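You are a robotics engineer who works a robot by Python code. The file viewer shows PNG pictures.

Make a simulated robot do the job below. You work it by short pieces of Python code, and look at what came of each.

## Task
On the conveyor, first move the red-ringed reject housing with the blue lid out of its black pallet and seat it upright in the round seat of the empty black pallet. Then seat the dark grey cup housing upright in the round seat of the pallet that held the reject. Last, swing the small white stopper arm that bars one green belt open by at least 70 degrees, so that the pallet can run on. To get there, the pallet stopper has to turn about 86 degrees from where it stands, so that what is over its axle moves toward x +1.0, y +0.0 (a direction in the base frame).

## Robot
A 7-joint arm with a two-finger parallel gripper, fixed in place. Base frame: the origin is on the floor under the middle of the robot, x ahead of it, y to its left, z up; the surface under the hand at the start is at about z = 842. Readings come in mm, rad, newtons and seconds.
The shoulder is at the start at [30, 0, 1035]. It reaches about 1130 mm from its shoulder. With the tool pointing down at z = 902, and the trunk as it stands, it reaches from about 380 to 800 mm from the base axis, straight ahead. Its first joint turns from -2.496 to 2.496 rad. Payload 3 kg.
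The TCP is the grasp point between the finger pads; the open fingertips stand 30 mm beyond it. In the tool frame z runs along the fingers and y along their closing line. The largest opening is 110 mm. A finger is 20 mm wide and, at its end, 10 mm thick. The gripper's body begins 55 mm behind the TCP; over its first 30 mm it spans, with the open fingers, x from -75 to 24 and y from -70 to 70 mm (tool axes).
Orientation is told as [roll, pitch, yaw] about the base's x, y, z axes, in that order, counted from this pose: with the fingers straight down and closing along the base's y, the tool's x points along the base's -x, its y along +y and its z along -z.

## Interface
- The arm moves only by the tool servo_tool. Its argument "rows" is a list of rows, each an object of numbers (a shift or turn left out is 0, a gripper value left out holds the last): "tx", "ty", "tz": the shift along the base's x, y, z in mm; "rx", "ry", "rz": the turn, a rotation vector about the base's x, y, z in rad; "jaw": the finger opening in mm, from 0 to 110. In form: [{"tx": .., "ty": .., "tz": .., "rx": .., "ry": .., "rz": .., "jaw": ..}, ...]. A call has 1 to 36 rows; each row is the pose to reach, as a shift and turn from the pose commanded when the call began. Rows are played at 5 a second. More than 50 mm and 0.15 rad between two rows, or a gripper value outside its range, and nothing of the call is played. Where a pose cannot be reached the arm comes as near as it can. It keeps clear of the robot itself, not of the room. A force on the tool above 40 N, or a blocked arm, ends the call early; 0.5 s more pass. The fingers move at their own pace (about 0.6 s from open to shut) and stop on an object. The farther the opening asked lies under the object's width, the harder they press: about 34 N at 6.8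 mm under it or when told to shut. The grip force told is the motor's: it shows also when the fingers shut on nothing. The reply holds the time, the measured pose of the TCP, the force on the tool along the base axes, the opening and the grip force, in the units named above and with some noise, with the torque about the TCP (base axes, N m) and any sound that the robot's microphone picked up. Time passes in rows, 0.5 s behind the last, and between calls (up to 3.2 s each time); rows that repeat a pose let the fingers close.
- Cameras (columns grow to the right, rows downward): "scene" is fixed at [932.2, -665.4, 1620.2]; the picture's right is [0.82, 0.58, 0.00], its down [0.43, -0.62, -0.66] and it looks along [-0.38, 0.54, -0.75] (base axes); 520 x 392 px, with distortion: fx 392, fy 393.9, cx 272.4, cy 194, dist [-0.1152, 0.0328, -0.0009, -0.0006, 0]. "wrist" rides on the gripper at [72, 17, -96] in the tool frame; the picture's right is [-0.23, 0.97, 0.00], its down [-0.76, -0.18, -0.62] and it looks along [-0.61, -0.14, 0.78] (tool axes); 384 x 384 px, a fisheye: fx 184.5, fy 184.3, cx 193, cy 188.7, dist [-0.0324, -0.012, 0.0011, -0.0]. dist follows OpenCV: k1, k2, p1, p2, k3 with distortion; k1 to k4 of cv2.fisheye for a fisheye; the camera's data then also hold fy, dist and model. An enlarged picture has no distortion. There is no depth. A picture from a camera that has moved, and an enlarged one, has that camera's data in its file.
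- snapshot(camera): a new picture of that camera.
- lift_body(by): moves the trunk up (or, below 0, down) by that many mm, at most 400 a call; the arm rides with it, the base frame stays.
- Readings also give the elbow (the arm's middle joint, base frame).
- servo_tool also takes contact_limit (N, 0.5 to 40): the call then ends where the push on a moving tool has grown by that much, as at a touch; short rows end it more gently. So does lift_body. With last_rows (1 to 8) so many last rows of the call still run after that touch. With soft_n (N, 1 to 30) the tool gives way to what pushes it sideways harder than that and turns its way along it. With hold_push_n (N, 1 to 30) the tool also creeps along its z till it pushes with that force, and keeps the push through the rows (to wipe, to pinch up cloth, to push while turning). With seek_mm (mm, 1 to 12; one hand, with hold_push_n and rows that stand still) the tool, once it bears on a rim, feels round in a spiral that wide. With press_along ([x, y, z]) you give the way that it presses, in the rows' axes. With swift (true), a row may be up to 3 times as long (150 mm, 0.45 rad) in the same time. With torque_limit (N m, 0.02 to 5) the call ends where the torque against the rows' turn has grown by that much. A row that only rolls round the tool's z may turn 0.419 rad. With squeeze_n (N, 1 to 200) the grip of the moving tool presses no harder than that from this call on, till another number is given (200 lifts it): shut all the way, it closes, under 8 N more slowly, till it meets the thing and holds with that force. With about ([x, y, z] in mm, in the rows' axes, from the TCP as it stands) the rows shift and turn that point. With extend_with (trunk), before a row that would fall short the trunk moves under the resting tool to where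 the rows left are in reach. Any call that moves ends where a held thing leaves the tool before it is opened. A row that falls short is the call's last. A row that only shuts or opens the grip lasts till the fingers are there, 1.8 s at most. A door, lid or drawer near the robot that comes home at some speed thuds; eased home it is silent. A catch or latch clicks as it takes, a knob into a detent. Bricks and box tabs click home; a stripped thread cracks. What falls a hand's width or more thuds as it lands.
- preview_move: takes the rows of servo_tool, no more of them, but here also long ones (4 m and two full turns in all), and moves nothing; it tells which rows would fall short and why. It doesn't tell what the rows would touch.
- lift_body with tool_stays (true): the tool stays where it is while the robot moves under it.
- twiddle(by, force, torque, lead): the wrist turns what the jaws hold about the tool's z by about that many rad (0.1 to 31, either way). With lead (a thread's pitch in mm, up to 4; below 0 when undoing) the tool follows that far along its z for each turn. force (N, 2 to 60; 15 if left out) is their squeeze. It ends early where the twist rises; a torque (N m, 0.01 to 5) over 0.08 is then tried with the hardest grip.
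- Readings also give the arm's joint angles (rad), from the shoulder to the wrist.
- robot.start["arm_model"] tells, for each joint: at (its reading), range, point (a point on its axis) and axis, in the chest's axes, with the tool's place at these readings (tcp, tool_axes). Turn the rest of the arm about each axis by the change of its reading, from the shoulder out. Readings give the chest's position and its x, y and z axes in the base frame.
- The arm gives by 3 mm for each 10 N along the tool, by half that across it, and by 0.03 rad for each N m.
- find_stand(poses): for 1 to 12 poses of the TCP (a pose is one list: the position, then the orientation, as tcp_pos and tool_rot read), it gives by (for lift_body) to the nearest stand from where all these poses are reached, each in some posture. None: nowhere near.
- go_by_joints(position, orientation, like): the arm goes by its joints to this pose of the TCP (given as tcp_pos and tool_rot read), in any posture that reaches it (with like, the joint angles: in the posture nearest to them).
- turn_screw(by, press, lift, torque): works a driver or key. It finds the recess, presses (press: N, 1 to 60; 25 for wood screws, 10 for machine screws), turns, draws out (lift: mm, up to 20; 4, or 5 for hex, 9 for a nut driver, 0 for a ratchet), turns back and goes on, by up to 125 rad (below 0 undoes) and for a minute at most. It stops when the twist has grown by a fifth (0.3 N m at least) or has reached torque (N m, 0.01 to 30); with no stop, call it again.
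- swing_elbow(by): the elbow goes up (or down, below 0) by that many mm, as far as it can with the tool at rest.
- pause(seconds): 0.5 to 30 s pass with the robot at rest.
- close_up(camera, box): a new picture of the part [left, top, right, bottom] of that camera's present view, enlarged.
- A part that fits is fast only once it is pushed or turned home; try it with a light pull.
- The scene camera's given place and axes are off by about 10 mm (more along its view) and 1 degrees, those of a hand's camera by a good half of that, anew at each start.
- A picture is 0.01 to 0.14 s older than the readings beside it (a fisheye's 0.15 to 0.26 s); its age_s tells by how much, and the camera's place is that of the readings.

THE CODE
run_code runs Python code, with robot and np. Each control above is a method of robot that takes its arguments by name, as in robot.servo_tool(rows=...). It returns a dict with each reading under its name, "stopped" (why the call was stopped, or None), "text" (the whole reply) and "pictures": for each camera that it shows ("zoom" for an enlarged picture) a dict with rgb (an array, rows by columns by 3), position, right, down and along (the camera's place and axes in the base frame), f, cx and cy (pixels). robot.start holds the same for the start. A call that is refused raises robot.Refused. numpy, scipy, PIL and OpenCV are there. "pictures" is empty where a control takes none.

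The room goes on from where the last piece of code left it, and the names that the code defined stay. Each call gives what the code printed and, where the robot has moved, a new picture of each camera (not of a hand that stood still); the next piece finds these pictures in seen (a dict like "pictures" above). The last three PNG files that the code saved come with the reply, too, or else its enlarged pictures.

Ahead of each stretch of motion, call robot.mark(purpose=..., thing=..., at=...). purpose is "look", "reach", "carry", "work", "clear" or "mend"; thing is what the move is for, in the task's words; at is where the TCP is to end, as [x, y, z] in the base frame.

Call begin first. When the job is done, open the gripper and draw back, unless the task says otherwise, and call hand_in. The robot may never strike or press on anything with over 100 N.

Request:
begin()

```text
The code runs in /workdir/runs/start0.
time: 0.0
tcp_pos: [540.4, -151.7, 1178.4]
tool_rot: [-0.001, -0.001, -0.001]
force: [0.1, -0.1, 0.2]
ft_torque: [-0.02, -0.01, 0.01]
width: 109.8
grasp_force: 0.1
joint angles: [0.293, 0.155, -0.005, 0.354, 0.01, 0.419, -0.291]
elbow: [339.7, -89.2, 1534.3]
trunk travel left (down, up): [-413.0, 77.0]
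chest position: [0.9, -0.8, 1118.9]
chest axes: [[1.0, -0.0004, -0.0005], [0.0004, 1.0, 0.0], [0.0005, 0.0, 1.0]]
at 0 s; pictures: scene, wrist
```

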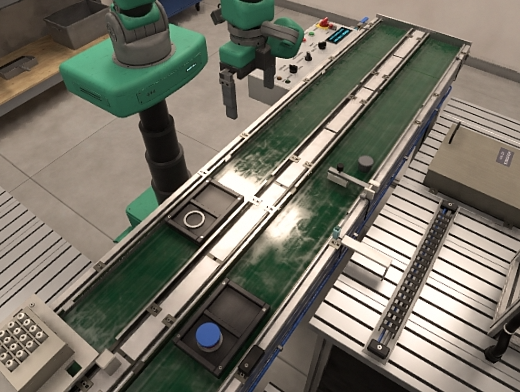

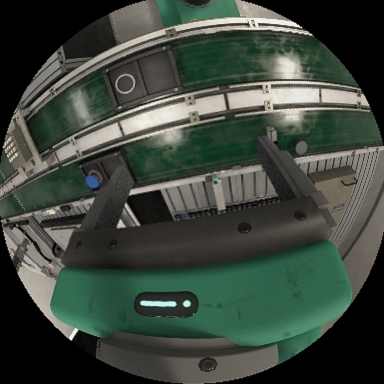

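```python
import json
from PIL import Image
print(robot.start.keys())
for k,v in robot.start.items():
    if k not in('pictures',): print(k,v)
for c,p in robot.start['pictures'].items():
    print(c,{k:v for k,v in p.items() if k!='rgb'})
z1=robot.close_up(camera='scene',box=[310,135,400,215])
z2=robot.close_up(camera='scene',box=[165,270,285,385])
z3=robot.close_up(camera='scene',box=[160,170,250,255])
for z in (z1,z2,z3):
    p=z['pictures']['zoom'];print({k:v for k,v in p.items() if k!='rgb'},p['rgb'].shape)
```

```text
dict_keys(['stopped', 'text', 'time', 'tcp_pos', 'tool_rot', 'force', 'ft_torque', 'width', 'grasp_force', 'joint angles', 'elbow', 'trunk travel left (down, up)', 'chest position', 'chest axes', 'pictures', 'arm_model'])
stopped None
text time: 0.0
tcp_pos: [540.4, -151.7, 1178.4]
tool_rot: [-0.001, -0.001, -0.001]
force: [0.1, -0.1, 0.2]
ft_torque: [-0.02, -0.01, 0.01]
width: 109.8
grasp_force: 0.1
joint angles: [0.293, 0.155, -0.005, 0.354, 0.01, 0.419, -0.291]
elbow: [339.7, -89.2, 1534.3]
trunk travel left (down, up): [-413.0, 77.0]
chest position: [0.9, -0.8, 1118.9]
chest axes: [[1.0, -0.0004, -0.0005], [0.0004, 1.0, 0.0], [0.0005, 0.0, 1.0]]
time 0.0
tcp_pos [540.4, -151.7, 1178.4]
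tool_rot [-0.001, -0.001, -0.001]
force [0.1, -0.1, 0.2]
ft_torque [-0.02, -0.01, 0.01]
width 109.8
grasp_force 0.1
joint angles [0.293, 0.155, -0.005, 0.354, 0.01, 0.419, -0.291]
elbow [339.7, -89.2, 1534.3]
trunk travel left (down, up) [-413.0, 77.0]
chest position [0.9, -0.8, 1118.9]
chest axes [[1.0, -0.0004, -0.0005], [0.0004, 1.0, 0.0], [0.0005, 0.0, 1.0]]
arm_model {'at': [0.29339, 0.15533, -0.00559, 0.35517, 0.01047, 0.41853, -0.29112], 'range': [[-2.46091, 2.46091], [-0.41888, 0.64577], [-0.62832, 0.62832], [-0.29671, 0.64577], [-2.86234, 2.86234], [-0.68068, 0.68068], [-3.00197, 3.00197]], 'point': [[29.4, 0.0, -83.5], [61.0, -9.6, 141.2], [123.0, -27.9, 269.8], [337.5, -90.0, 413.7], [403.0, -109.7, 391.4], [539.8, -150.7, 257.9], [539.8, -150.7, 197.9]], 'axis': [[0.0005, 0.0, -1.0], [0.8675, 2.8718, 0.0004], [1.7109, -0.5167, -0.8978], [1.1375, 3.8347, -0.0391], [0.9106, -0.2733, -0.31], [0.8625, 2.8733, 0.0006], [0.0002, 0.0002, -1.0]], 'slides': [False, False, False, False, False, False, False], 'tcp': [539.8, -150.7, 62.9], 'tool_axes': [[-1.0, 0.0004, -0.0002], [0.0004, 1.0, 0.0002], [0.0002, 0.0002, -1.0]]}
scene {'position': array([ 932.2, -665.4, 1620.2]), 'right': array([0.8179, 0.5754, 0.    ]), 'down': array([ 0.4341, -0.6169, -0.6565]), 'along': array([-0.3778,  0.5369, -0.7543]), 'f': 392.0, 'cx': 272.4, 'cy': 194.0, 'fy': 393.9, 'dist': array([-0.1152,  0.0328, -0.0009, -0.0006,  0.    ]), 'model': 'radial', 'age_s': 0.055}
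wrist {'position': array([ 469.1, -135.2, 1275. ]), 'right': array([ 2.278e-01,  9.737e-01, -5.000e-04]), 'down': array([ 0.7624, -0.1781,  0.6221]), 'along': array([ 0.6056, -0.1422, -0.783 ]), 'f': 184.5, 'cx': 193.0, 'cy': 188.7, 'fy': 184.3, 'dist': array([-0.0324, -0.012 ,  0.0011, -0.    ]), 'model': 'fisheye', 'age_s': 0.217}
{'position': array([ 932.2, -665.4, 1620.2]), 'right': array([0.8179, 0.5754, 0.    ]), 'down': array([ 0.4341, -0.6169, -0.6565]), 'along': array([-0.3778,  0.5369, -0.7543]), 'f': 1901.0, 'cx': -145.4, 'cy': 288.6, 'age_s': 0.055} (392, 520, 3)
{'position': array([ 932.2, -665.4, 1620.2]), 'right': array([0.8179, 0.5754, 0.    ]), 'down': array([ 0.4341, -0.6169, -0.6565]), 'along': array([-0.3778,  0.5369, -0.7543]), 'f': 1266.9, 'cx': 418.6, 'cy': -245.7, 'age_s': 0.055} (392, 520, 3)
{'position': array([ 932.2, -665.4, 1620.2]), 'right': array([0.8179, 0.5754, 0.    ]), 'down': array([ 0.4341, -0.6169, -0.6565]), 'along': array([-0.3778,  0.5369, -0.7543]), 'f': 1795.3, 'cx': 571.7, 'cy': 110.1, 'age_s': 0.055} (392, 520, 3)
at 0 s; pictures: 002_zoom.png, 003_zoom.png, 004_zoom.png
```

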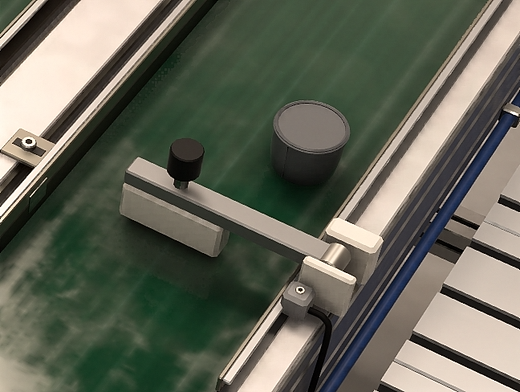

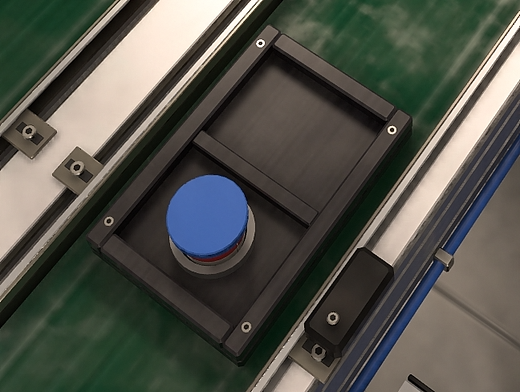

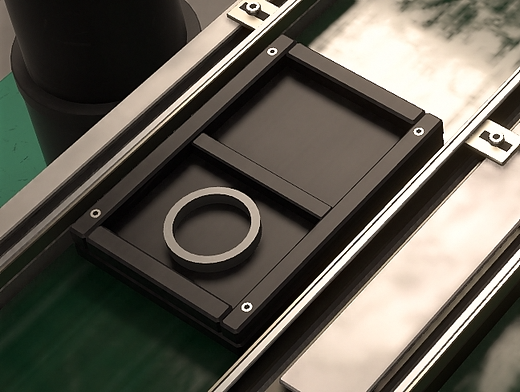

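```python
Z={}
def cu(name,cam,box):
    r=robot.close_up(camera=cam,box=box); p=r['pictures']['zoom']; Z[name]=p
    print(name,{k:(np.round(v,4) if not isinstance(v,str) else v) for k,v in p.items() if k!='rgb'},p['rgb'].shape)
    return p
Z['s_stop']=z1['pictures']['zoom'];Z['s_rej']=z2['pictures']['zoom'];Z['s_emp']=z3['pictures']['zoom']
cu('w_stop','wrist',[250,110,320,180])
cu('w_rej','wrist',[70,140,140,210])
cu('w_emp','wrist',[100,40,185,120])
```

```text
w_stop {'position': array([ 469.1, -135.2, 1275. ]), 'right': array([ 2.278e-01,  9.737e-01, -5.000e-04]), 'down': array([ 0.7624, -0.1781,  0.6221]), 'along': array([ 0.6056, -0.1422, -0.783 ]), 'f': np.float64(624.2), 'cx': np.float64(-200.1), 'cy': np.float64(388.2), 'age_s': np.float64(0.217)} (384, 384, 3)
w_rej {'position': array([ 469.1, -135.2, 1275. ]), 'right': array([ 2.278e-01,  9.737e-01, -5.000e-04]), 'down': array([ 0.7624, -0.1781,  0.6221]), 'along': array([ 0.6056, -0.1422, -0.783 ]), 'f': np.float64(712.7), 'cx': np.float64(595.4), 'cy': np.float64(259.6), 'age_s': np.float64(0.217)} (384, 384, 3)
w_emp {'position': array([ 469.1, -135.2, 1275. ]), 'right': array([ 2.278e-01,  9.737e-01, -5.000e-04]), 'down': array([ 0.7624, -0.1781,  0.6221]), 'along': array([ 0.6056, -0.1422, -0.783 ]), 'f': np.float64(422.3), 'cx': np.float64(373.2), 'cy': np.float64(549.9), 'age_s': np.float64(0.217)} (384, 384, 3)
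at 0 s; pictures: 005_zoom.png, 006_zoom.png, 007_zoom.png
```

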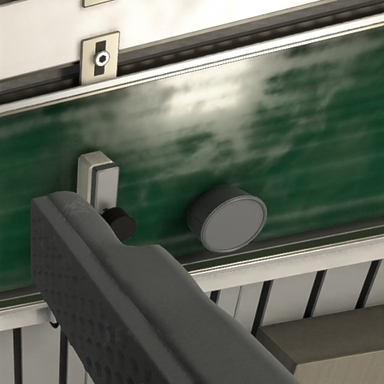

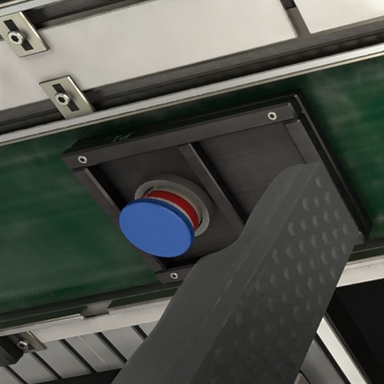

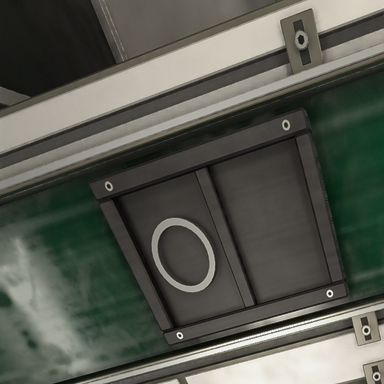

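```python
import cv2
def ray(p,u,v):
    if 'model' in p:
        K=np.array([[p['f'],0,p['cx']],[0,p['fy'],p['cy']],[0,0,1.]])
        pt=np.array([[[u,v]]],float)
        if p['model']=='fisheye': x,y=cv2.fisheye.undistortPoints(pt,K,np.array(p['dist'],float))[0,0]
        else: x,y=cv2.undistortPoints(pt,K,np.array(p['dist'],float))[0,0]
    else: x,y=(u-p['cx'])/p['f'],(v-p['cy'])/p['f']
    d=x*np.array(p['right'])+y*np.array(p['down'])+np.array(p['along'])
    return np.array(p['position'],float),d/np.linalg.norm(d)
def proj(p,X):
    X=np.atleast_2d(np.array(X,float))-np.array(p['position'])
    c=np.stack([X@p['right'],X@p['down'],X@p['along']],1)
    if 'model' in p:
        K=np.array([[p['f'],0,p['cx']],[0,p['fy'],p['cy']],[0,0,1.]])
        if p['model']=='fisheye': return cv2.fisheye.projectPoints(c[None],np.zeros(3),np.zeros(3),K,np.array(p['dist'],float))[0][0]
        return cv2.projectPoints(c,np.zeros(3),np.zeros(3),K,np.array(p['dist'],float))[0][:,0]
    return np.stack([c[:,0]/c[:,2]*p['f']+p['cx'],c[:,1]/c[:,2]*p['f']+p['cy']],1)
def tri(*obs):
    A=np.zeros((3,3));b=np.zeros(3);rs=[]
    for p,u,v in obs:
        o,d=ray(p,u,v);M=np.eye(3)-np.outer(d,d);A+=M;b+=M@o;rs.append((o,M))
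    X=np.linalg.solve(A,b)
    return np.round(X,1),[round(float(np.linalg.norm(M@(X-o))),1) for o,M in rs]
def atz(p,u,v,z):
    o,d=ray(p,u,v);return o+d*(z-o[2])/d[2]
pairs={
'lid':(('s_rej',207,214),('w_rej',156,229)),
'rejS1':(('s_rej',108.5,221),('w_rej',82.5,159)),
'rejS2':(('s_rej',261,43),('w_rej',272,116)),
'rejS3':(('s_rej',246,327.5),('w_rej',174,275.5)),
'seat':(('s_emp',212,225),('w_emp',183.5,255)),
'eS1':(('s_emp',96,213.5),('w_emp',108.5,186)),
'eS2':(('s_emp',272,51.5),('w_emp',286,125)),
'eS3':(('s_emp',247,307),('w_emp',180,336)),
'eS4':(('s_emp',419,131.5),('w_emp',330,294)),
'cup':(('s_stop',311.5,125),('w_stop',234,223)),
'knob':(('s_stop',186,150),('w_stop',123,227)),
'clampscrew':(('s_stop',29,143),('w_stop',103,59)),
'c1':(('s_rej',29,132),('w_rej',15,37)),
'c2':(('s_rej',77,167),('w_rej',61,98)),
}
for k,o in pairs.items():
    print(k,tri(*[(Z[n],u,v) for n,u,v in o]))
```

```text
lid (array([ 673.5, -498.9,  881.3]), [8.5, 8.5])
rejS1 (array([ 621.6, -531.8,  860.7]), [9.3, 9.3])
rejS2 (array([ 620.6, -388.8,  864.4]), [8.3, 8.3])
rejS3 (array([ 726.9, -530.8,  860. ]), [8.0, 8.0])
seat (array([ 451.4, -296.5,  860.9]), [9.8, 9.8])
eS1 (array([ 399.7, -328.7,  864.4]), [10.6, 10.6])
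eS2 (array([ 400.9, -188.7,  870.3]), [10.3, 10.3])
eS3 (array([ 504.6, -327.1,  866.1]), [9.8, 9.8])
eS4 (array([ 504.5, -187.6,  871.9]), [8.7, 8.7])
cup (array([701.3, 105. , 882.8]), [0.6, 0.6])
knob (array([667. ,  17. , 916.9]), [2.6, 2.6])
clampscrew (array([578.7,  12.7, 876.6]), [4.7, 4.7])
c1 (array([ 539.9, -519.5,  856.9]), [9.7, 9.7])
c2 (array([ 580.8, -518.4,  857.7]), [9.3, 9.3])
at 0 s; pictures: none, as the robot has not moved
```

```python
poses=[[675,-500,895,0,0,0],[675,-500,990,0,0,0],[451,-297,895,0,0,0],[451,-297,990,0,0,0],[701,105,890,0,0,0],[701,105,990,0,0,0],[667,17,930,0,0,0],[800,17,1010,0,0,0]]
r=robot.find_stand(poses=poses);print(r['text'])
for p in poses:
    print(p,robot.find_stand(poses=[p])['text'])
cu('w_fL','wrist',[85,150,149,214])
cu('w_fR','wrist',[240,120,304,184])
cu('s_hand','scene',[200,20,320,130])
```

```text
by: None
[675, -500, 895, 0, 0, 0] by: None
[675, -500, 990, 0, 0, 0] by: None
[451, -297, 895, 0, 0, 0] by: 0.0
[451, -297, 990, 0, 0, 0] by: 0.0
[701, 105, 890, 0, 0, 0] by: 0.0
[701, 105, 990, 0, 0, 0] by: 0.0
[667, 17, 930, 0, 0, 0] by: 0.0
[800, 17, 1010, 0, 0, 0] by: None
w_fL {'position': array([ 469.1, -135.2, 1275. ]), 'right': array([ 2.278e-01,  9.737e-01, -5.000e-04]), 'down': array([ 0.7624, -0.1781,  0.6221]), 'along': array([ 0.6056, -0.1422, -0.783 ]), 'f': np.float64(864.2), 'cx': np.float64(594.6), 'cy': np.float64(229.4), 'age_s': np.float64(0.217)} (384, 384, 3)
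w_fR {'position': array([ 469.1, -135.2, 1275. ]), 'right': array([ 2.278e-01,  9.737e-01, -5.000e-04]), 'down': array([ 0.7624, -0.1781,  0.6221]), 'along': array([ 0.6056, -0.1422, -0.783 ]), 'f': np.float64(787.1), 'cx': np.float64(-205.4), 'cy': np.float64(384.6), 'age_s': np.float64(0.217)} (384, 384, 3)
s_hand {'position': array([ 932.2, -665.4, 1620.2]), 'right': array([0.8179, 0.5754, 0.    ]), 'down': array([ 0.4341, -0.6169, -0.6565]), 'along': array([-0.3778,  0.5369, -0.7543]), 'f': np.float64(1351.5), 'cx': np.float64(303.7), 'cy': np.float64(611.6), 'age_s': np.float64(0.055)} (392, 520, 3)
at 0 s; pictures: scene, wrist, 017_zoom.png, 018_zoom.png, 019_zoom.png
```

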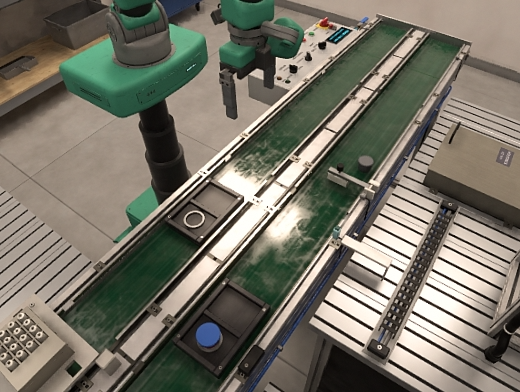

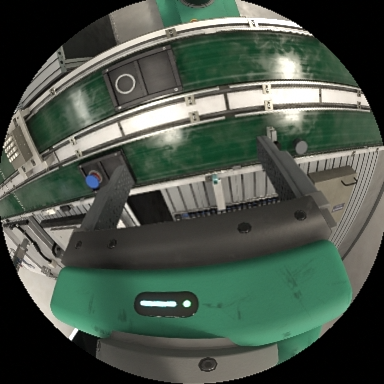

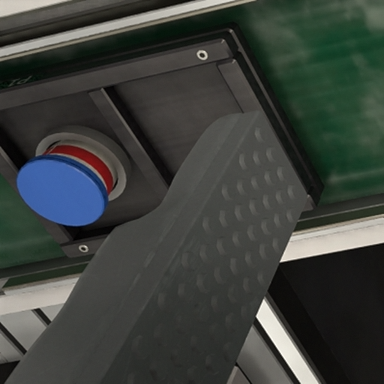

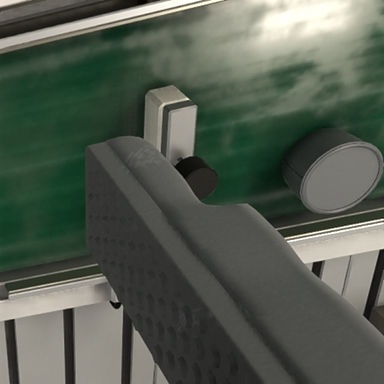

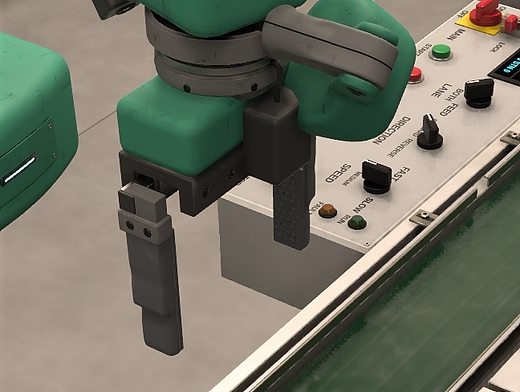

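```python
from scipy.spatial.transform import Rotation as Rot
R0=np.diag([-1.,1,-1])
def Rtool(rpy): return Rot.from_euler('xyz',rpy).as_matrix()@R0
yaw=np.arctan2(-500,645)
for pitch in (-10,-15,-20,-25,-30,-35):
    out=[]
    for z in (890,940,990):
        r=robot.find_stand(poses=[[675,-500,z,0,np.radians(pitch),yaw]]);out.append(r['text'])
    print(pitch,out)
```

```text
-10 ['by: None', 'by: None', 'by: None']
-15 ['by: 0.0', 'by: 0.0', 'by: 0.0']
-20 ['by: 0.0', 'by: 0.0', 'by: 0.0']
-25 ['by: 0.0', 'by: 0.0', 'by: 0.0']
-30 ['by: 0.0', 'by: 0.0', 'by: 0.0']
-35 ['by: 0.0', 'by: 0.0', 'by: 0.0']
at 0 s; pictures: scene, wrist
```

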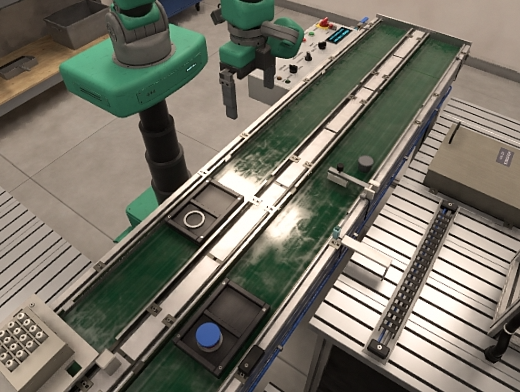

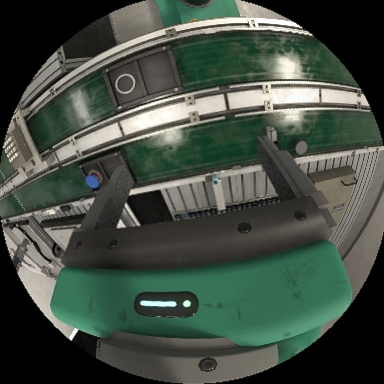

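```python
from PIL import ImageDraw
VIEWS={}
def grab(cam,X,half=32,full=None):
    full=full or robot.snapshot(camera=cam)['pictures'][cam]
    u,v=proj(full,X)[0]
    H,W=full['rgb'].shape[:2]
    hw=half*W/H
    l=min(max(u-hw,0),W-2*hw);t=min(max(v-half,0),H-2*half)
    r=robot.close_up(camera=cam,box=[int(l),int(t),int(l+2*hw),int(t+2*half)])
    return r['pictures']['zoom']
def sheet(ps,name,scale=2,cols=2):
    ims=[Image.fromarray(np.uint8(p['rgb'] if isinstance(p,dict) else p)) for p in ps]
    ims=[i.resize((int(i.width*scale),int(i.height*scale)),Image.BICUBIC) for i in ims]
    w=max(i.width for i in ims);h=max(i.height for i in ims)
    S=Image.new('RGB',(w*min(cols,len(ims)),h*((len(ims)+cols-1)//cols)))
    for k,i in enumerate(ims):S.paste(i,((k%cols)*w,(k//cols)*h))
    S.save(name)
r=robot.snapshot(camera='wrist');print(r.keys(),r['text'])
a=cu('s_rej2','scene',[180,312,240,360]);b=cu('s_cup2','scene',[345,148,387,180]);c=cu('s_stop2','scene',[322,158,386,206])
sheet([a],'a.png');sheet([b],'b.png');sheet([c],'c.png')
```

```text
dict_keys(['stopped', 'text', 'taken', 'pictures']) taken
s_rej2 {'position': array([ 932.2, -665.4, 1620.2]), 'right': array([0.8179, 0.5754, 0.    ]), 'down': array([ 0.4341, -0.6169, -0.6565]), 'along': array([-0.3778,  0.5369, -0.7543]), 'f': np.float64(3008.3), 'cx': np.float64(749.7), 'cy': np.float64(-911.7), 'age_s': np.float64(0.055)} (392, 520, 3)
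s_cup2 {'position': array([ 932.2, -665.4, 1620.2]), 'right': array([0.8179, 0.5754, 0.    ]), 'down': array([ 0.4341, -0.6169, -0.6565]), 'along': array([-0.3778,  0.5369, -0.7543]), 'f': np.float64(4732.4), 'cx': np.float64(-880.0), 'cy': np.float64(559.5), 'age_s': np.float64(0.055)} (392, 520, 3)
s_stop2 {'position': array([ 932.2, -665.4, 1620.2]), 'right': array([0.8179, 0.5754, 0.    ]), 'down': array([ 0.4341, -0.6169, -0.6565]), 'along': array([-0.3778,  0.5369, -0.7543]), 'f': np.float64(3126.2), 'cx': np.float64(-396.1), 'cy': np.float64(292.0), 'age_s': np.float64(0.055)} (392, 520, 3)
at 0 s; pictures: a.png, b.png, c.png
```

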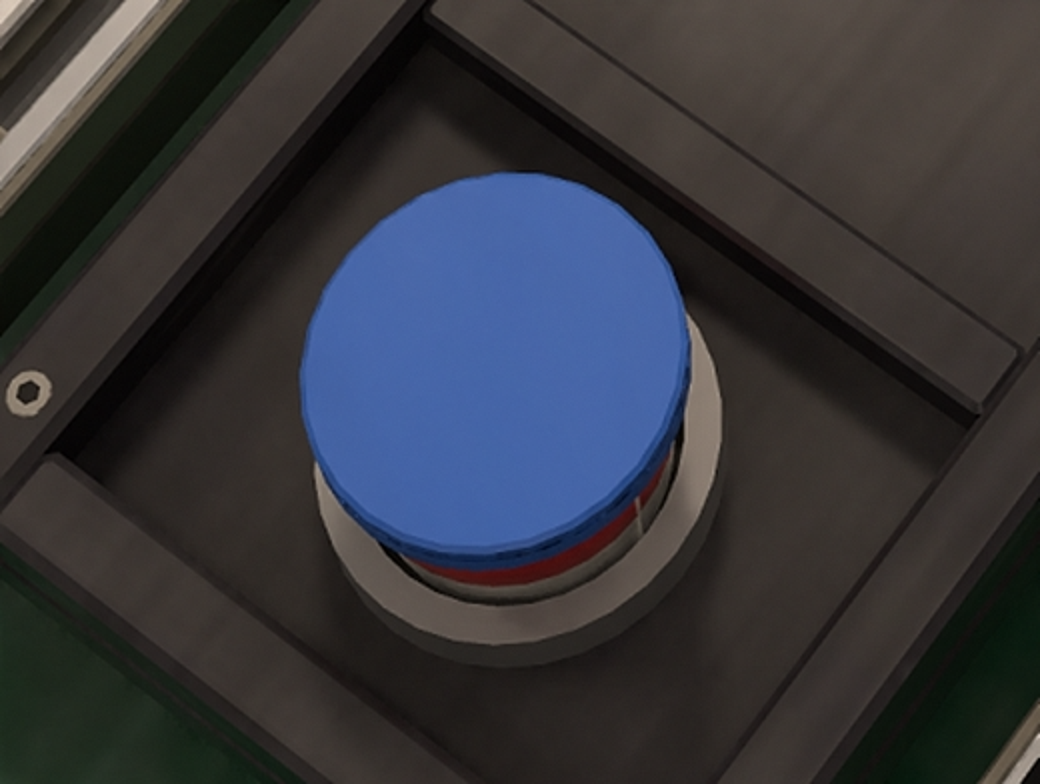

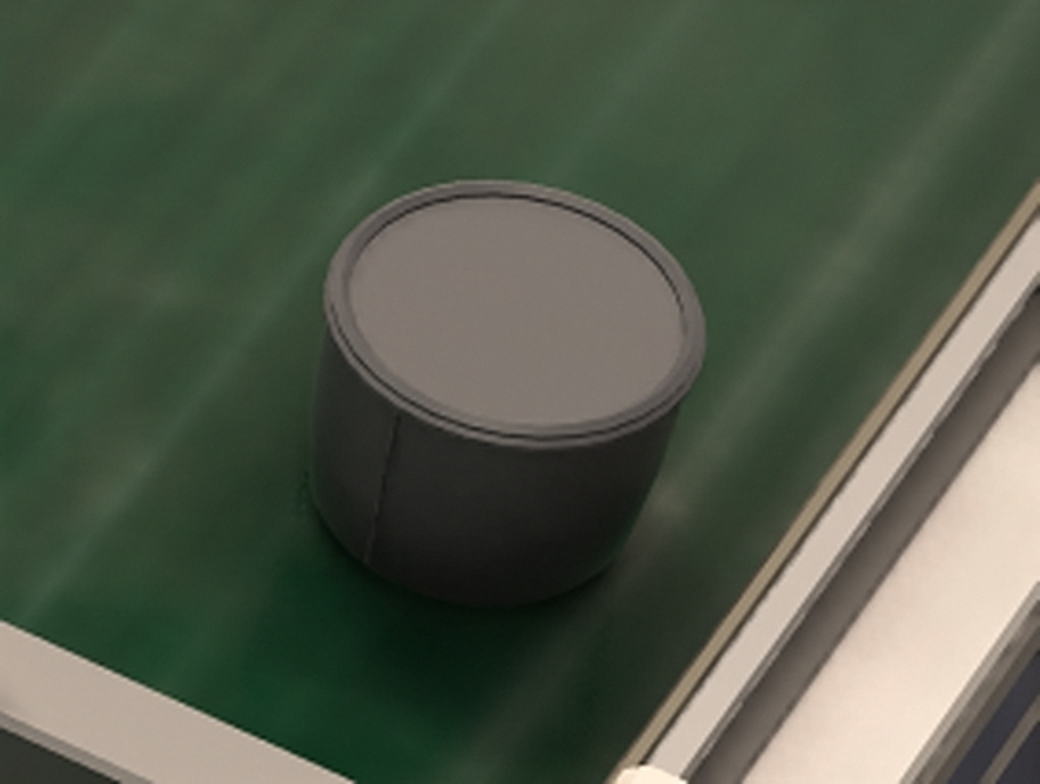

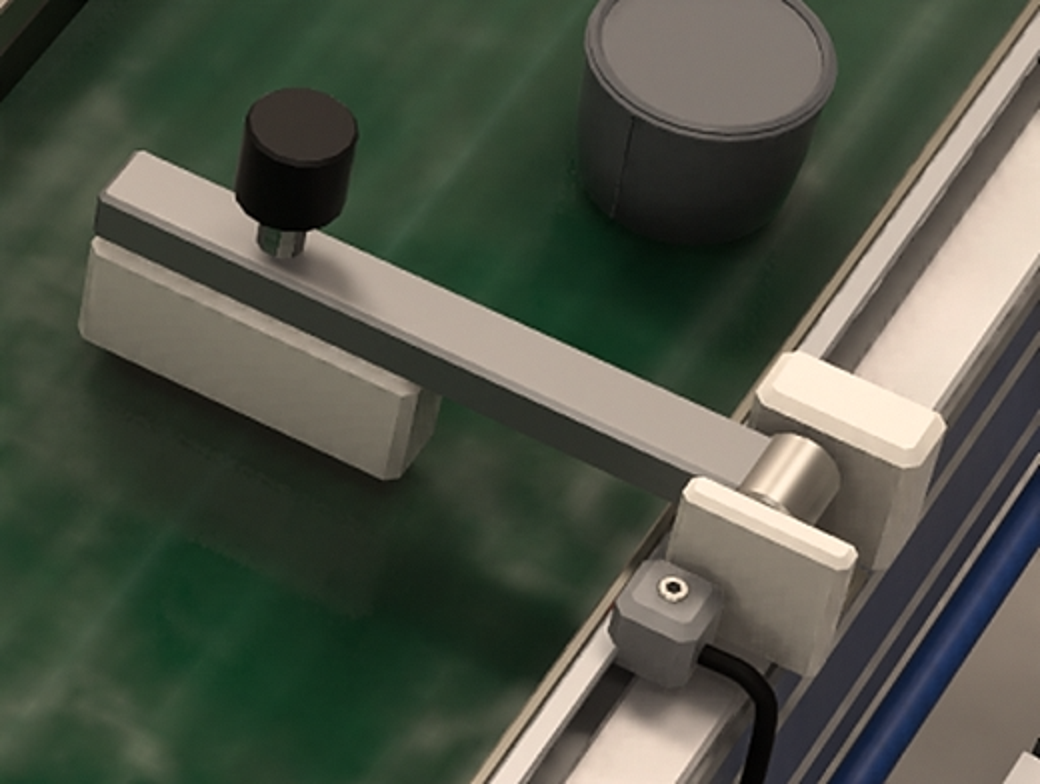

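```python
from scipy.optimize import least_squares
from scipy import ndimage as ndi
CAL={'scene':np.zeros(6),'wrist':np.zeros(6)}; VD={}
def corr(p,cam=None,d=None,vd=None):
    cam=cam or p['cam']; d=CAL[cam] if d is None else d
    B=np.stack([p['right'],p['down'],p['along']],1)
    U,_,Vt=np.linalg.svd(B);B=U@Vt
    if vd is None: vd=VD.get(p.get('view'),np.zeros(6))
    dd=d+vd
    q=dict(p);q['position']=np.array(p['position'])+B@dd[:3]
    B2=B@Rot.from_rotvec(dd[3:]).as_matrix()
    q['right'],q['down'],q['along']=B2.T
    return q
def meta(p): return {k:v for k,v in p.items() if k!='rgb'}
for n,p in Z.items():
    p['cam']='scene' if n[0]=='s' else 'wrist'; p['view']='S' if n[0]=='s' else 'W0'
OBS=[];PTS={}
for k,o in pairs.items():
    PTS[k]=tri(*[(Z[n],u,v) for n,u,v in o])[0]
    for n,u,v in o: OBS.append((k,meta(Z[n]),u,v,1.5))
EXTRA=[]
def BA(verbose=True):
    names=sorted({o[0] for o in OBS});views=sorted({o[1]['view'] for o in OBS if o[1]['cam']=='wrist'})
    x0=np.concatenate([CAL['scene'],CAL['wrist']]+[VD.get(v,np.zeros(6)) for v in views]+[PTS[n] for n in names])
    def un(x):
        return {'scene':x[:6],'wrist':x[6:12]},{v:x[12+6*i:18+6*i] for i,v in enumerate(views)},{n:x[12+6*len(views)+3*i:][:3] for i,n in enumerate(names)}
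    Bs=[];
    for n,p,u,v,s in OBS:
        B=np.stack([p['right'],p['down'],p['along']],1);U,_,Vt=np.linalg.svd(B);Bs.append(U@Vt)
    Bs=np.array(Bs);Ps=np.array([o[1]['position'] for o in OBS]);F=np.array([o[1]['f'] for o in OBS]);C=np.array([[o[1]['cx'],o[1]['cy']] for o in OBS]);UV=np.array([o[2:4] for o in OBS]);S=np.array([o[4] for o in OBS])
    def res(x):
        cal,vd,P=un(x)
        D=np.array([cal[o[1]['cam']]+vd.get(o[1]['view'],0) for o in OBS]);X=np.array([P[o[0]] for o in OBS])
        c=np.einsum('nij,ni->nj',Bs,X-Ps)-D[:,:3]
        c=Rot.from_rotvec(D[:,3:]).inv().apply(c)
        r=[((c[:,:2]/c[:,2:]*F[:,None]+C-UV)/S[:,None]).ravel()]
        r.append(cal['scene']/np.array([8,8,14,.015,.015,.015]));r.append(cal['wrist']/np.array([4,4,6,.008,.008,.008]))
        for v in views:r.append(vd[v]/np.array([.3,.3,.3,.001,.001,.001]))
        for f in EXTRA:r.append(np.atleast_1d(f(cal,vd,P)))
        return np.concatenate(r)
    s=least_squares(res,x0,x_scale='jac')
    cal,vd,P=un(s.x);CAL.update(cal);VD.update(vd);PTS.update(P)
    sd=np.sqrt(np.diag(np.linalg.pinv(s.jac.T@s.jac)));cs,_,Ps_=un(sd)
    if verbose:
        print('cost',s.cost,'n',len(s.fun)-len(x0))
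        for c in cal:print(c,np.round(cal[c][:3],1),np.round(cal[c][3:],4),'sd',np.round(cs[c][:3],1),np.round(cs[c][3:],4))
        for v in vd:print(v,np.round(vd[v][:3],2),np.round(vd[v][3:],4))
        rr=s.fun[:2*len(OBS)].reshape(-1,2)*S[:,None]
        for n in names:print(n,np.round(P[n],1),np.round(Ps_[n],1),[(o[1]['view'],round(float(np.linalg.norm(e)),1)) for o,e in zip(OBS,rr) if o[0]==n])
def level(cal,vd,P):
    z=np.array([P[k][2] for k in P if k[:2]=='eS' or k[:4]=='rejS']);return (z-z.mean())/0.3
EXTRA.append(level)
BA()
```

```text
cost 2.357450651747828 n 21
scene [7.5 3.8 7.8] [-0.0048  0.0079  0.0058] sd [ 5.8  6.7 12.7] [0.0066 0.0061 0.0074]
wrist [-1.2 -0.5 -4. ] [-0.0026 -0.002   0.0015] sd [3.8 3.9 5.4] [0.006  0.0059 0.0059]
W0 [-0.01 -0.   -0.01] [-0. -0.  0.]
c1 [ 544.9 -517.6  855.2] [5.2 7.3 9.6] [('S', 0.2), ('W0', 0.1)]
c2 [ 586.  -517.1  856. ] [5.2 7.3 9.5] [('S', 0.1), ('W0', 0.1)]
clampscrew [587.   25.1 853.9] [5.4 6.1 9.7] [('S', 0.6), ('W0', 0.6)]
cup [714.3 118.6 863.1] [6.4 7.4 9.4] [('S', 0.7), ('W0', 0.9)]
eS1 [ 405.  -326.2  859.5] [5.6 5.1 9.4] [('S', 0.2), ('W0', 0.1)]
eS2 [ 405.  -185.   859.5] [5.6 4.5 9.4] [('S', 0.3), ('W0', 0.3)]
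eS3 [ 510.2 -325.9  859.5] [5.  5.  9.4] [('S', 0.3), ('W0', 0.4)]
eS4 [ 510.3 -184.7  859.5] [5.  4.5 9.4] [('S', 0.0), ('W0', 0.0)]
knob [678.7  27.  899. ] [5.8 6.  8.6] [('S', 0.2), ('W0', 0.3)]
lid [ 679.3 -499.   879.8] [5.6 7.  9.1] [('S', 0.0), ('W0', 0.0)]
rejS1 [ 626.9 -530.9  859.5] [5.4 7.5 9.4] [('S', 0.5), ('W0', 0.5)]
rejS2 [ 627.2 -389.1  859.5] [5.2 5.6 9.4] [('S', 0.6), ('W0', 0.6)]
rejS3 [ 732.5 -531.   859.5] [6.2 7.6 9.4] [('S', 0.1), ('W0', 0.3)]
seat [ 456.7 -294.5  853.9] [5.2 4.8 9.6] [('S', 0.4), ('W0', 0.5)]
at 0 s; pictures: none, as the robot has not moved
```

```python
def ortho(p,X,half,res=0.1,raw=False):
    q=p if raw else corr(p)
    g=np.arange(-half,half+res/2,res)
    # picture: rows = +x down, cols = +y right
    xx,yy=np.meshgrid(g,g,indexing='ij')
    P=np.stack([X[0]+xx.ravel(),X[1]+yy.ravel(),np.full(xx.size,X[2])],1)
    uv=proj(q,P).reshape(len(g),len(g),2).astype(np.float32)
    return cv2.remap(np.uint8(p['rgb']),uv[...,0],uv[...,1],cv2.INTER_CUBIC),g
def grabv(cam,view,X,half=32,full=None):
    full=full or robot.snapshot(camera=cam)['pictures'][cam]
    p=grab(cam,X,half,corr(full,cam,vd=VD.get(view,np.zeros(6))));p['cam']=cam;p['view']=view;return p
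def screw(p,X,half=12):
    im,g=ortho(p,X,half);gr=im.astype(np.float32).mean(2)
    t=np.arange(-3.8,3.81,0.1);rr=np.hypot(*np.meshgrid(t,t));T=ndi.gaussian_filter(((rr<2.75)&(rr>1.35)).astype(np.float32),2)
    m=cv2.matchTemplate(gr,T,cv2.TM_CCOEFF_NORMED);i,j=np.unravel_index(m.argmax(),m.shape);h=len(t)//2
    Y=np.array([X[0]+g[i+h],X[1]+g[j+h],X[2]]);u,v=proj(corr(p),Y)[0]
    im=im.copy();cv2.circle(im,(int(j+h),int(i+h)),28,(255,0,0),1)
    return u,v,float(m.max()),im
PTS['rejS4']=np.array([732.7,-389.1,859.5])
SCR=['eS1','eS2','eS3','eS4','rejS1','rejS2','rejS3','rejS4']
def visible(full,X,lim=58):
    d=np.array(X)-full['position'];return np.degrees(np.arccos(d@full['along']/np.linalg.norm(d)))<lim
def collect(cam,view,names=SCR,thr=0.7,half=12):
    full=robot.snapshot(camera=cam)['pictures'][cam];ims=[]
    for n in names:
        if not visible(full,PTS[n]):continue
        try:p=grabv(cam,view,PTS[n],32,full)
        except robot.Refused as e: print(n,e);continue
        u,v,s,im=screw(p,PTS[n],half);ims.append(im)
        ok=s>thr
        print(view,n,round(u,1),round(v,1),round(s,2),ok,p['position'])
        if ok:
            OBS[:]=[o for o in OBS if not(o[0]==n and o[1]['view']==view)]
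            OBS.append((n,meta(p),u,v,0.6))
    return ims
ims=collect('scene','S')+collect('wrist','W0')
sheet(ims,'a.png',1,4)
for n in ('seat','lid','cup','knob'):
    Z['W0_'+n]=grabv('wrist','W0',PTS[n]);Z['S_'+n]=grabv('scene','S',PTS[n])
BA()
```

```text
S eS1 266.8 196.3 0.95 True [ 932.2 -665.4 1620.2]
S eS2 265.6 196.9 0.96 True [ 932.2 -665.4 1620.2]
S eS3 263.7 193.1 0.96 True [ 932.2 -665.4 1620.2]
S eS4 264.0 199.0 0.95 True [ 932.2 -665.4 1620.2]
S rejS1 263.7 196.6 0.94 True [ 932.2 -665.4 1620.2]
S rejS2 263.8 193.6 0.96 True [ 932.2 -665.4 1620.2]
S rejS3 267.4 236.5 0.94 True [ 932.2 -665.4 1620.2]
S rejS4 264.3 196.4 0.96 True [ 932.2 -665.4 1620.2]
W0 eS1 249.5 259.6 0.97 True [ 469.1 -135.2 1275. ]
W0 eS2 218.6 250.5 0.98 True [ 469.1 -135.2 1275. ]
W0 eS3 234.2 235.7 0.98 True [ 469.1 -135.2 1275. ]
W0 eS4 204.5 228.0 0.98 True [ 469.1 -135.2 1275. ]
W0 rejS1 232.6 212.1 0.87 True [ 469.1 -135.2 1275. ]
W0 rejS2 224.9 214.6 0.94 True [ 469.1 -135.2 1275. ]
W0 rejS3 222.6 190.3 0.83 True [ 469.1 -135.2 1275. ]
W0 rejS4 214.0 204.8 0.34 False [ 469.1 -135.2 1275. ]
cost 3.0073655250701616 n 21
scene [ 5.8  6.7 11.1] [0.0004 0.0088 0.0049] sd [ 5.4  6.2 12.2] [0.004  0.0048 0.0056]
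wrist [-0.6 -0.  -5.2] [-0.0017 -0.0017  0.0001] sd [3.8 3.9 5.2] [0.0039 0.0048 0.0053]
W0 [-0.   -0.   -0.01] [-0. -0.  0.]
c1 [ 544.6 -516.   857.6] [4.7 6.9 8.6] [('S', 0.2), ('W0', 0.1)]
c2 [ 585.5 -515.5  858.4] [4.8 6.8 8.6] [('S', 0.3), ('W0', 0.2)]
clampscrew [585.6  25.  856.8] [4.9 5.6 8.7] [('S', 0.6), ('W0', 0.7)]
cup [712.2 118.2 866. ] [5.9 6.9 8.6] [('S', 0.8), ('W0', 1.0)]
eS1 [ 404.4 -325.4  861.9] [5.1 4.6 8.5] [('S', 0.0), ('W0', 0.0)]
eS2 [ 404.3 -184.6  861.8] [5.1 4.  8.5] [('S', 0.1), ('W0', 0.1)]
eS3 [ 509.2 -325.2  861.9] [4.5 4.5 8.4] [('S', 0.2), ('W0', 0.3)]
eS4 [ 509.  -184.2  861.9] [4.5 3.9 8.4] [('S', 0.2), ('W0', 0.3)]
knob [676.9  26.9 901.4] [5.4 5.6 7.9] [('S', 0.5), ('W0', 0.6)]
lid [ 678.4 -497.5  881.9] [5.2 6.6 8.2] [('S', 0.3), ('W0', 0.3)]
rejS1 [ 626.  -529.2  861.9] [4.9 7.  8.5] [('S', 0.1), ('W0', 0.2)]
rejS2 [ 625.9 -388.2  861.9] [4.7 5.2 8.4] [('S', 0.1), ('W0', 0.1)]
rejS3 [ 730.8 -528.9  861.9] [5.7 7.1 8.5] [('S', 0.1), ('W0', 0.2)]
rejS4 [ 730.7 -387.9  861.9] [5.5 5.3 8.5] [('S', 0.0)]
seat [ 456.3 -293.7  856.2] [4.8 4.4 8.7] [('S', 0.4), ('W0', 0.5)]
at 0 s; pictures: a.png
```

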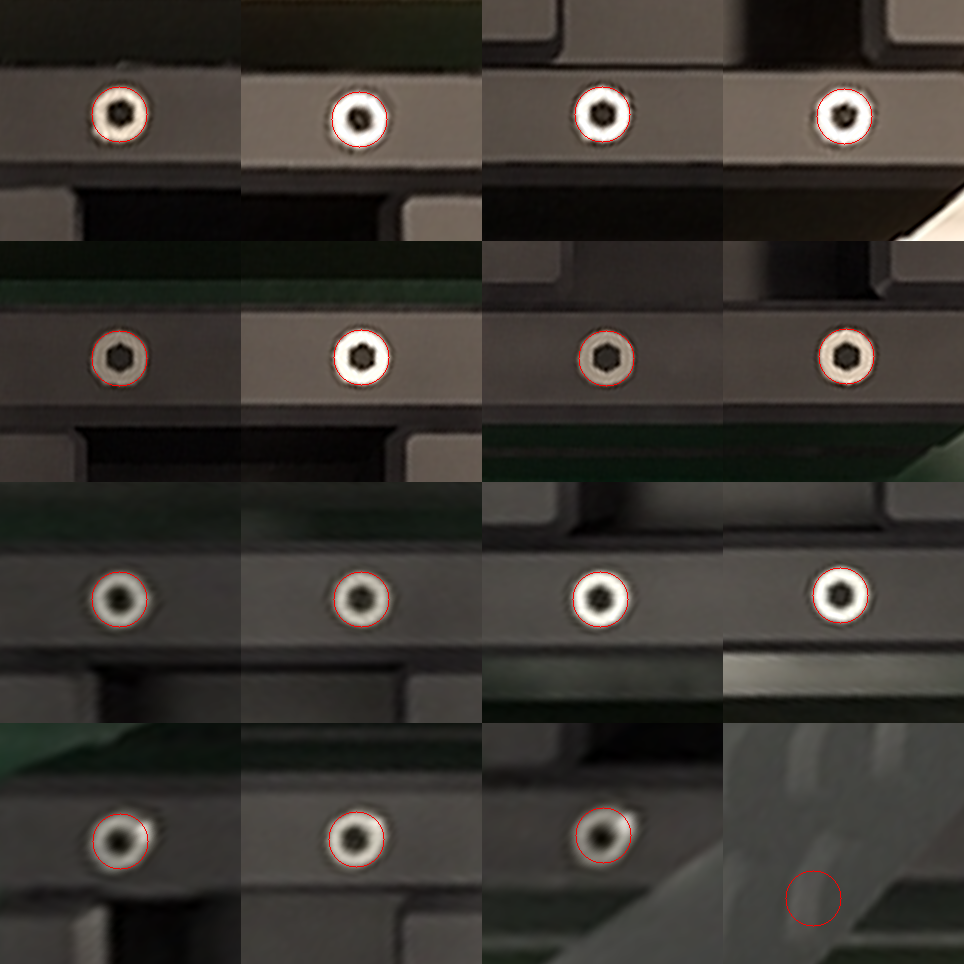

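```python
from scipy.spatial.transform import Slerp
from scipy.interpolate import PchipInterpolator
CMD={'p':np.array(robot.start['tcp_pos'],float),'R':Rot.from_euler('xyz',robot.start['tool_rot'])}
LAST=robot.start
def ori(pitch,yaw,roll=0): return Rot.from_euler('xyz',np.radians([roll,pitch,yaw]))
def mkrows(poses):
    rows=[]
    for p,R,j in poses:
        d=np.array(p)-CMD['p'];rv=(R*CMD['R'].inv()).as_rotvec()
        row=dict(tx=float(d[0]),ty=float(d[1]),tz=float(d[2]),rx=float(rv[0]),ry=float(rv[1]),rz=float(rv[2]))
        if j is not None:row['jaw']=float(j)
        rows.append(row)
    return rows
def line(p,R=None,n=10,jaw=None,j0=None,ease=True):
    R=R if R is not None else CMD['R'];out=[];rv=(R*CMD['R'].inv()).as_rotvec()
    for i in range(1,n+1):
        t=i/n;s=(0.5*t+0.5*(3*t*t-2*t**3)) if ease else t
        out.append((CMD['p']+s*(np.array(p,float)-CMD['p']),Rot.from_rotvec(rv*s)*CMD['R'],jaw))
    return out
def sync(r):
    CMD['p']=np.array(r['tcp_pos'],float);CMD['R']=Rot.from_euler('xyz',r['tool_rot'])
def play(poses,**kw):
    global LAST
    r=robot.servo_tool(rows=mkrows(poses),**kw);LAST=r
    print(r['text'])
    if r['stopped']: print('STOPPED',r['stopped']);sync(r)
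    else: CMD['p']=np.array(poses[-1][0],float);CMD['R']=poses[-1][1]
    print('cmd',np.round(CMD['p'],1),np.round(CMD['R'].as_euler('xyz'),3))
    return r
print(robot.preview_move(rows=mkrows([([610,-325,1055],ori(-10,-19),None),([678,-497,960],ori(-20,-38),None),([678,-497,890],ori(-20,-38),None)]))['text'])
robot.mark(purpose='reach',thing='red-ringed reject housing',at=[672,-492,897])
r=play(line([610,-325,1055],ori(-10,-19),8))
ims=collect('wrist','W1',half=16)
sheet(ims,'a.png',1,4)
for n in ('seat','lid'):Z['W1_'+n]=grabv('wrist','W1',PTS[n])
BA()
```

```text
every row is in reach
time: 2.9
tcp_pos: [613.1, -322.7, 1057.7]
tool_rot: [0.004, -0.17, -0.332]
force: [0.9, -0.9, 1.2]
ft_torque: [0.04, -0.02, 0.03]
width: 109.8
grasp_force: 0.0
joint angles: [0.461, 0.278, 0.052, 0.297, -0.04, 0.318, -0.192]
elbow: [396.7, -213.4, 1425.6]
joints allow a turn about the tool's z of: [3.142, -2.793]
trunk travel left (down, up): [-413.0, 77.0]
chest position: [1.1, -0.9, 1118.9]
chest axes: [[1.0, -0.0003, -0.0007], [0.0003, 1.0, 0.0001], [0.0007, -0.0001, 1.0]]
cmd [ 610. -325. 1055.] [ 0.    -0.175 -0.332]
W1 eS3 229.0 254.6 0.98 True [ 534.1 -279.6 1140.3]
W1 rejS1 224.6 212.3 0.91 True [ 534.1 -279.6 1140.3]
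W1 rejS2 213.2 214.0 0.97 True [ 534.1 -279.6 1140.3]
W1 rejS3 211.7 196.2 0.95 True [ 534.1 -279.6 1140.3]
W1 rejS4 194.4 199.0 0.92 True [ 534.1 -279.6 1140.3]
cost 3.5544066327289774 n 31
scene [ 6.2  6.9 17.3] [0.002  0.0101 0.006 ] sd [4.3 4.5 4.1] [0.003  0.0039 0.0046]
wrist [ 0.9  0.2 -3.4] [-0.0027 -0.0021  0.0014] sd [2.7 3.3 3.7] [0.0032 0.0038 0.0043]
W0 [ 0.   -0.03 -0.02] [ 0.0001 -0.0001  0.0001]
W1 [0.   0.03 0.01] [-0.0001  0.0001 -0.0001]
c1 [ 545.5 -512.   859.3] [2.2 3.3 4.8] [('S', 0.2), ('W0', 0.2)]
c2 [ 586.1 -511.5  860.1] [2.3 3.4 4.8] [('S', 0.3), ('W0', 0.3)]
clampscrew [586.8  25.  858.8] [3.4 3.6 5.1] [('S', 0.7), ('W0', 0.7)]
cup [712.7 117.4 867.9] [4.  4.2 5.2] [('S', 0.7), ('W0', 0.9)]
eS1 [ 406.5 -322.6  863.6] [2.1 2.9 4.7] [('S', 0.0), ('W0', 0.0)]
eS2 [ 406.6 -182.7  863.6] [2.5 2.9 4.7] [('S', 0.1), ('W0', 0.1)]
eS3 [ 510.5 -322.5  863.6] [2.2 3.  4.7] [('S', 0.2), ('W0', 0.3), ('W1', 0.1)]
eS4 [ 510.5 -182.6  863.6] [2.5 3.1 4.7] [('S', 0.2), ('W0', 0.3)]
knob [677.5  26.8 902.9] [3.6 3.9 4.9] [('S', 0.6), ('W0', 0.7)]
lid [ 678.3 -493.9  883.5] [2.5 3.5 4.8] [('S', 0.3), ('W0', 0.3)]
rejS1 [ 626.3 -525.2  863.6] [2.3 3.4 4.6] [('S', 0.1), ('W0', 0.1), ('W1', 0.1)]
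rejS2 [ 626.4 -385.3  863.7] [2.3 3.3 4.7] [('S', 0.2), ('W0', 0.1), ('W1', 0.1)]
rejS3 [ 730.3 -525.2  863.6] [2.6 3.7 4.7] [('S', 0.1), ('W0', 0.1), ('W1', 0.1)]
rejS4 [ 730.3 -385.3  863.6] [2.7 3.6 4.7] [('S', 0.1), ('W1', 0.1)]
seat [ 458.1 -291.2  858. ] [2.3 3.  4.9] [('S', 0.4), ('W0', 0.5)]
at 3 s; pictures: scene, wrist, a.png
```

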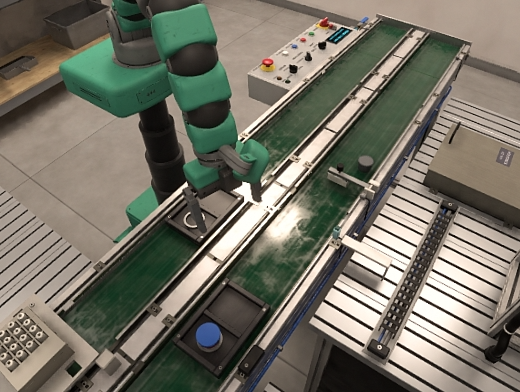

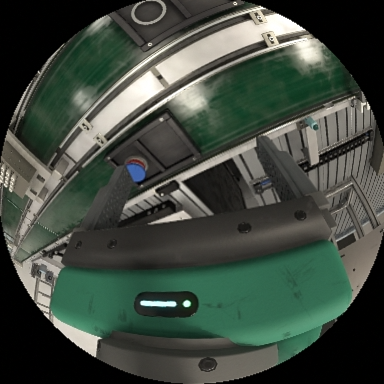

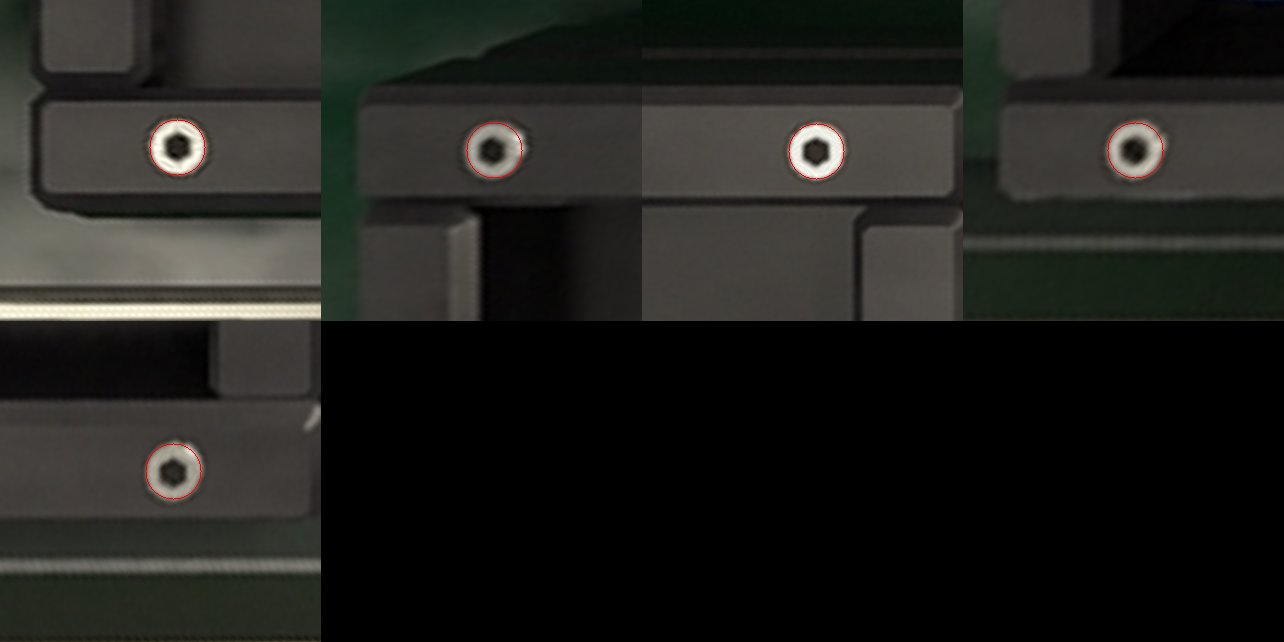

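```python
def camframe_pose(r): return np.array(r['tcp_pos']),Rtool(r['tool_rot'])
full=robot.snapshot(camera='wrist')['pictures']['wrist']
FL0=robot.close_up(camera='wrist',box=[100,148,164,212])['pictures']['zoom'];FR0=robot.close_up(camera='wrist',box=[232,120,296,184])['pictures']['zoom']
r=play(line([670,-491,945],ori(-20,-38),8,jaw=68))
ims=collect('wrist','W2',half=12)
for n in ('lid',):Z['W2_'+n]=grabv('wrist','W2',PTS[n],55)
BA()
sheet(ims,'a.png',1,4);sheet([Z['W2_lid']],'b.png',2)
```

```text
time: 5.0
tcp_pos: [669.2, -489.5, 946.7]
tool_rot: [0.001, -0.344, -0.663]
force: [0.1, 1.1, -0.5]
ft_torque: [-0.06, -0.02, 0.01]
width: 67.9
grasp_force: 0.1
joint angles: [0.506, 0.442, 0.105, 0.138, -0.037, 0.304, -0.04]
elbow: [439.4, -303.2, 1272.8]
joints allow a turn about the tool's z of: [3.142, -3.142]
trunk travel left (down, up): [-413.0, 77.0]
chest position: [1.0, -0.9, 1118.9]
chest axes: [[1.0, -0.0002, -0.0006], [0.0002, 1.0, 0.0], [0.0006, 0.0, 1.0]]
cmd [ 670. -491.  945.] [ 0.    -0.349 -0.663]
W2 rejS1 219.9 220.8 0.94 True [ 599.4 -414.3 1013.4]
W2 rejS3 185.5 203.5 0.94 True [ 599.4 -414.3 1013.4]
W2 rejS4 126.7 253.6 0.67 False [ 599.4 -414.3 1013.4]
cost 4.861768935924514 n 35
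scene [ 7.1  7.5 18. ] [0.0023 0.01   0.0063] sd [4.  4.  3.1] [0.0029 0.0037 0.0044]
wrist [ 2.1 -0.2 -2.8] [-0.0018 -0.0023  0.001 ] sd [2.5 3.2 3.1] [0.0031 0.0036 0.0041]
W0 [0.03 0.02 0.01] [-0.0002 -0.      0.0003]
W1 [-0.07 -0.08 -0.06] [ 0.0002 -0.0003  0.0001]
W2 [0.06 0.06 0.04] [ 0.      0.0003 -0.0003]
c1 [ 545.7 -511.2  858.1] [1.6 2.8 4.2] [('S', 0.3), ('W0', 0.2)]
c2 [ 586.4 -510.8  858.9] [1.7 2.9 4.2] [('S', 0.3), ('W0', 0.3)]
clampscrew [587.1  26.2 857.5] [3.  3.5 4.5] [('S', 0.6), ('W0', 0.7)]
cup [713.1 118.7 866.5] [3.4 4.1 4.6] [('S', 0.8), ('W0', 0.9)]
eS1 [ 406.7 -321.6  862.4] [1.7 2.5 4. ] [('S', 0.0), ('W0', 0.1)]
eS2 [ 406.7 -181.7  862.4] [2.2 2.6 4.1] [('S', 0.1), ('W0', 0.1)]
eS3 [ 510.8 -321.6  862.4] [1.7 2.7 4.1] [('S', 0.2), ('W0', 0.3), ('W1', 0.1)]
eS4 [ 510.8 -181.5  862.4] [2.1 2.8 4.1] [('S', 0.2), ('W0', 0.3)]
knob [677.9  28.  901.6] [3.  3.7 4.4] [('S', 0.6), ('W0', 0.7)]
lid [ 678.7 -493.1  882.3] [1.8 3.1 4.2] [('S', 0.3), ('W0', 0.4)]
rejS1 [ 626.6 -524.4  862.3] [1.6 2.9 4. ] [('S', 0.3), ('W0', 0.1), ('W1', 0.3), ('W2', 0.3)]
rejS2 [ 626.8 -384.5  862.5] [1.6 3.  4. ] [('S', 0.2), ('W0', 0.1), ('W1', 0.2)]
rejS3 [ 730.7 -524.5  862.5] [1.8 3.2 4. ] [('S', 0.2), ('W0', 0.1), ('W1', 0.3), ('W2', 0.3)]
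rejS4 [ 730.7 -384.4  862.4] [1.8 3.3 4.1] [('S', 0.1), ('W1', 0.1)]
seat [ 458.3 -290.2  856.8] [1.9 2.7 4.3] [('S', 0.4), ('W0', 0.6)]
at 5 s; pictures: scene, wrist, a.png, b.png
```

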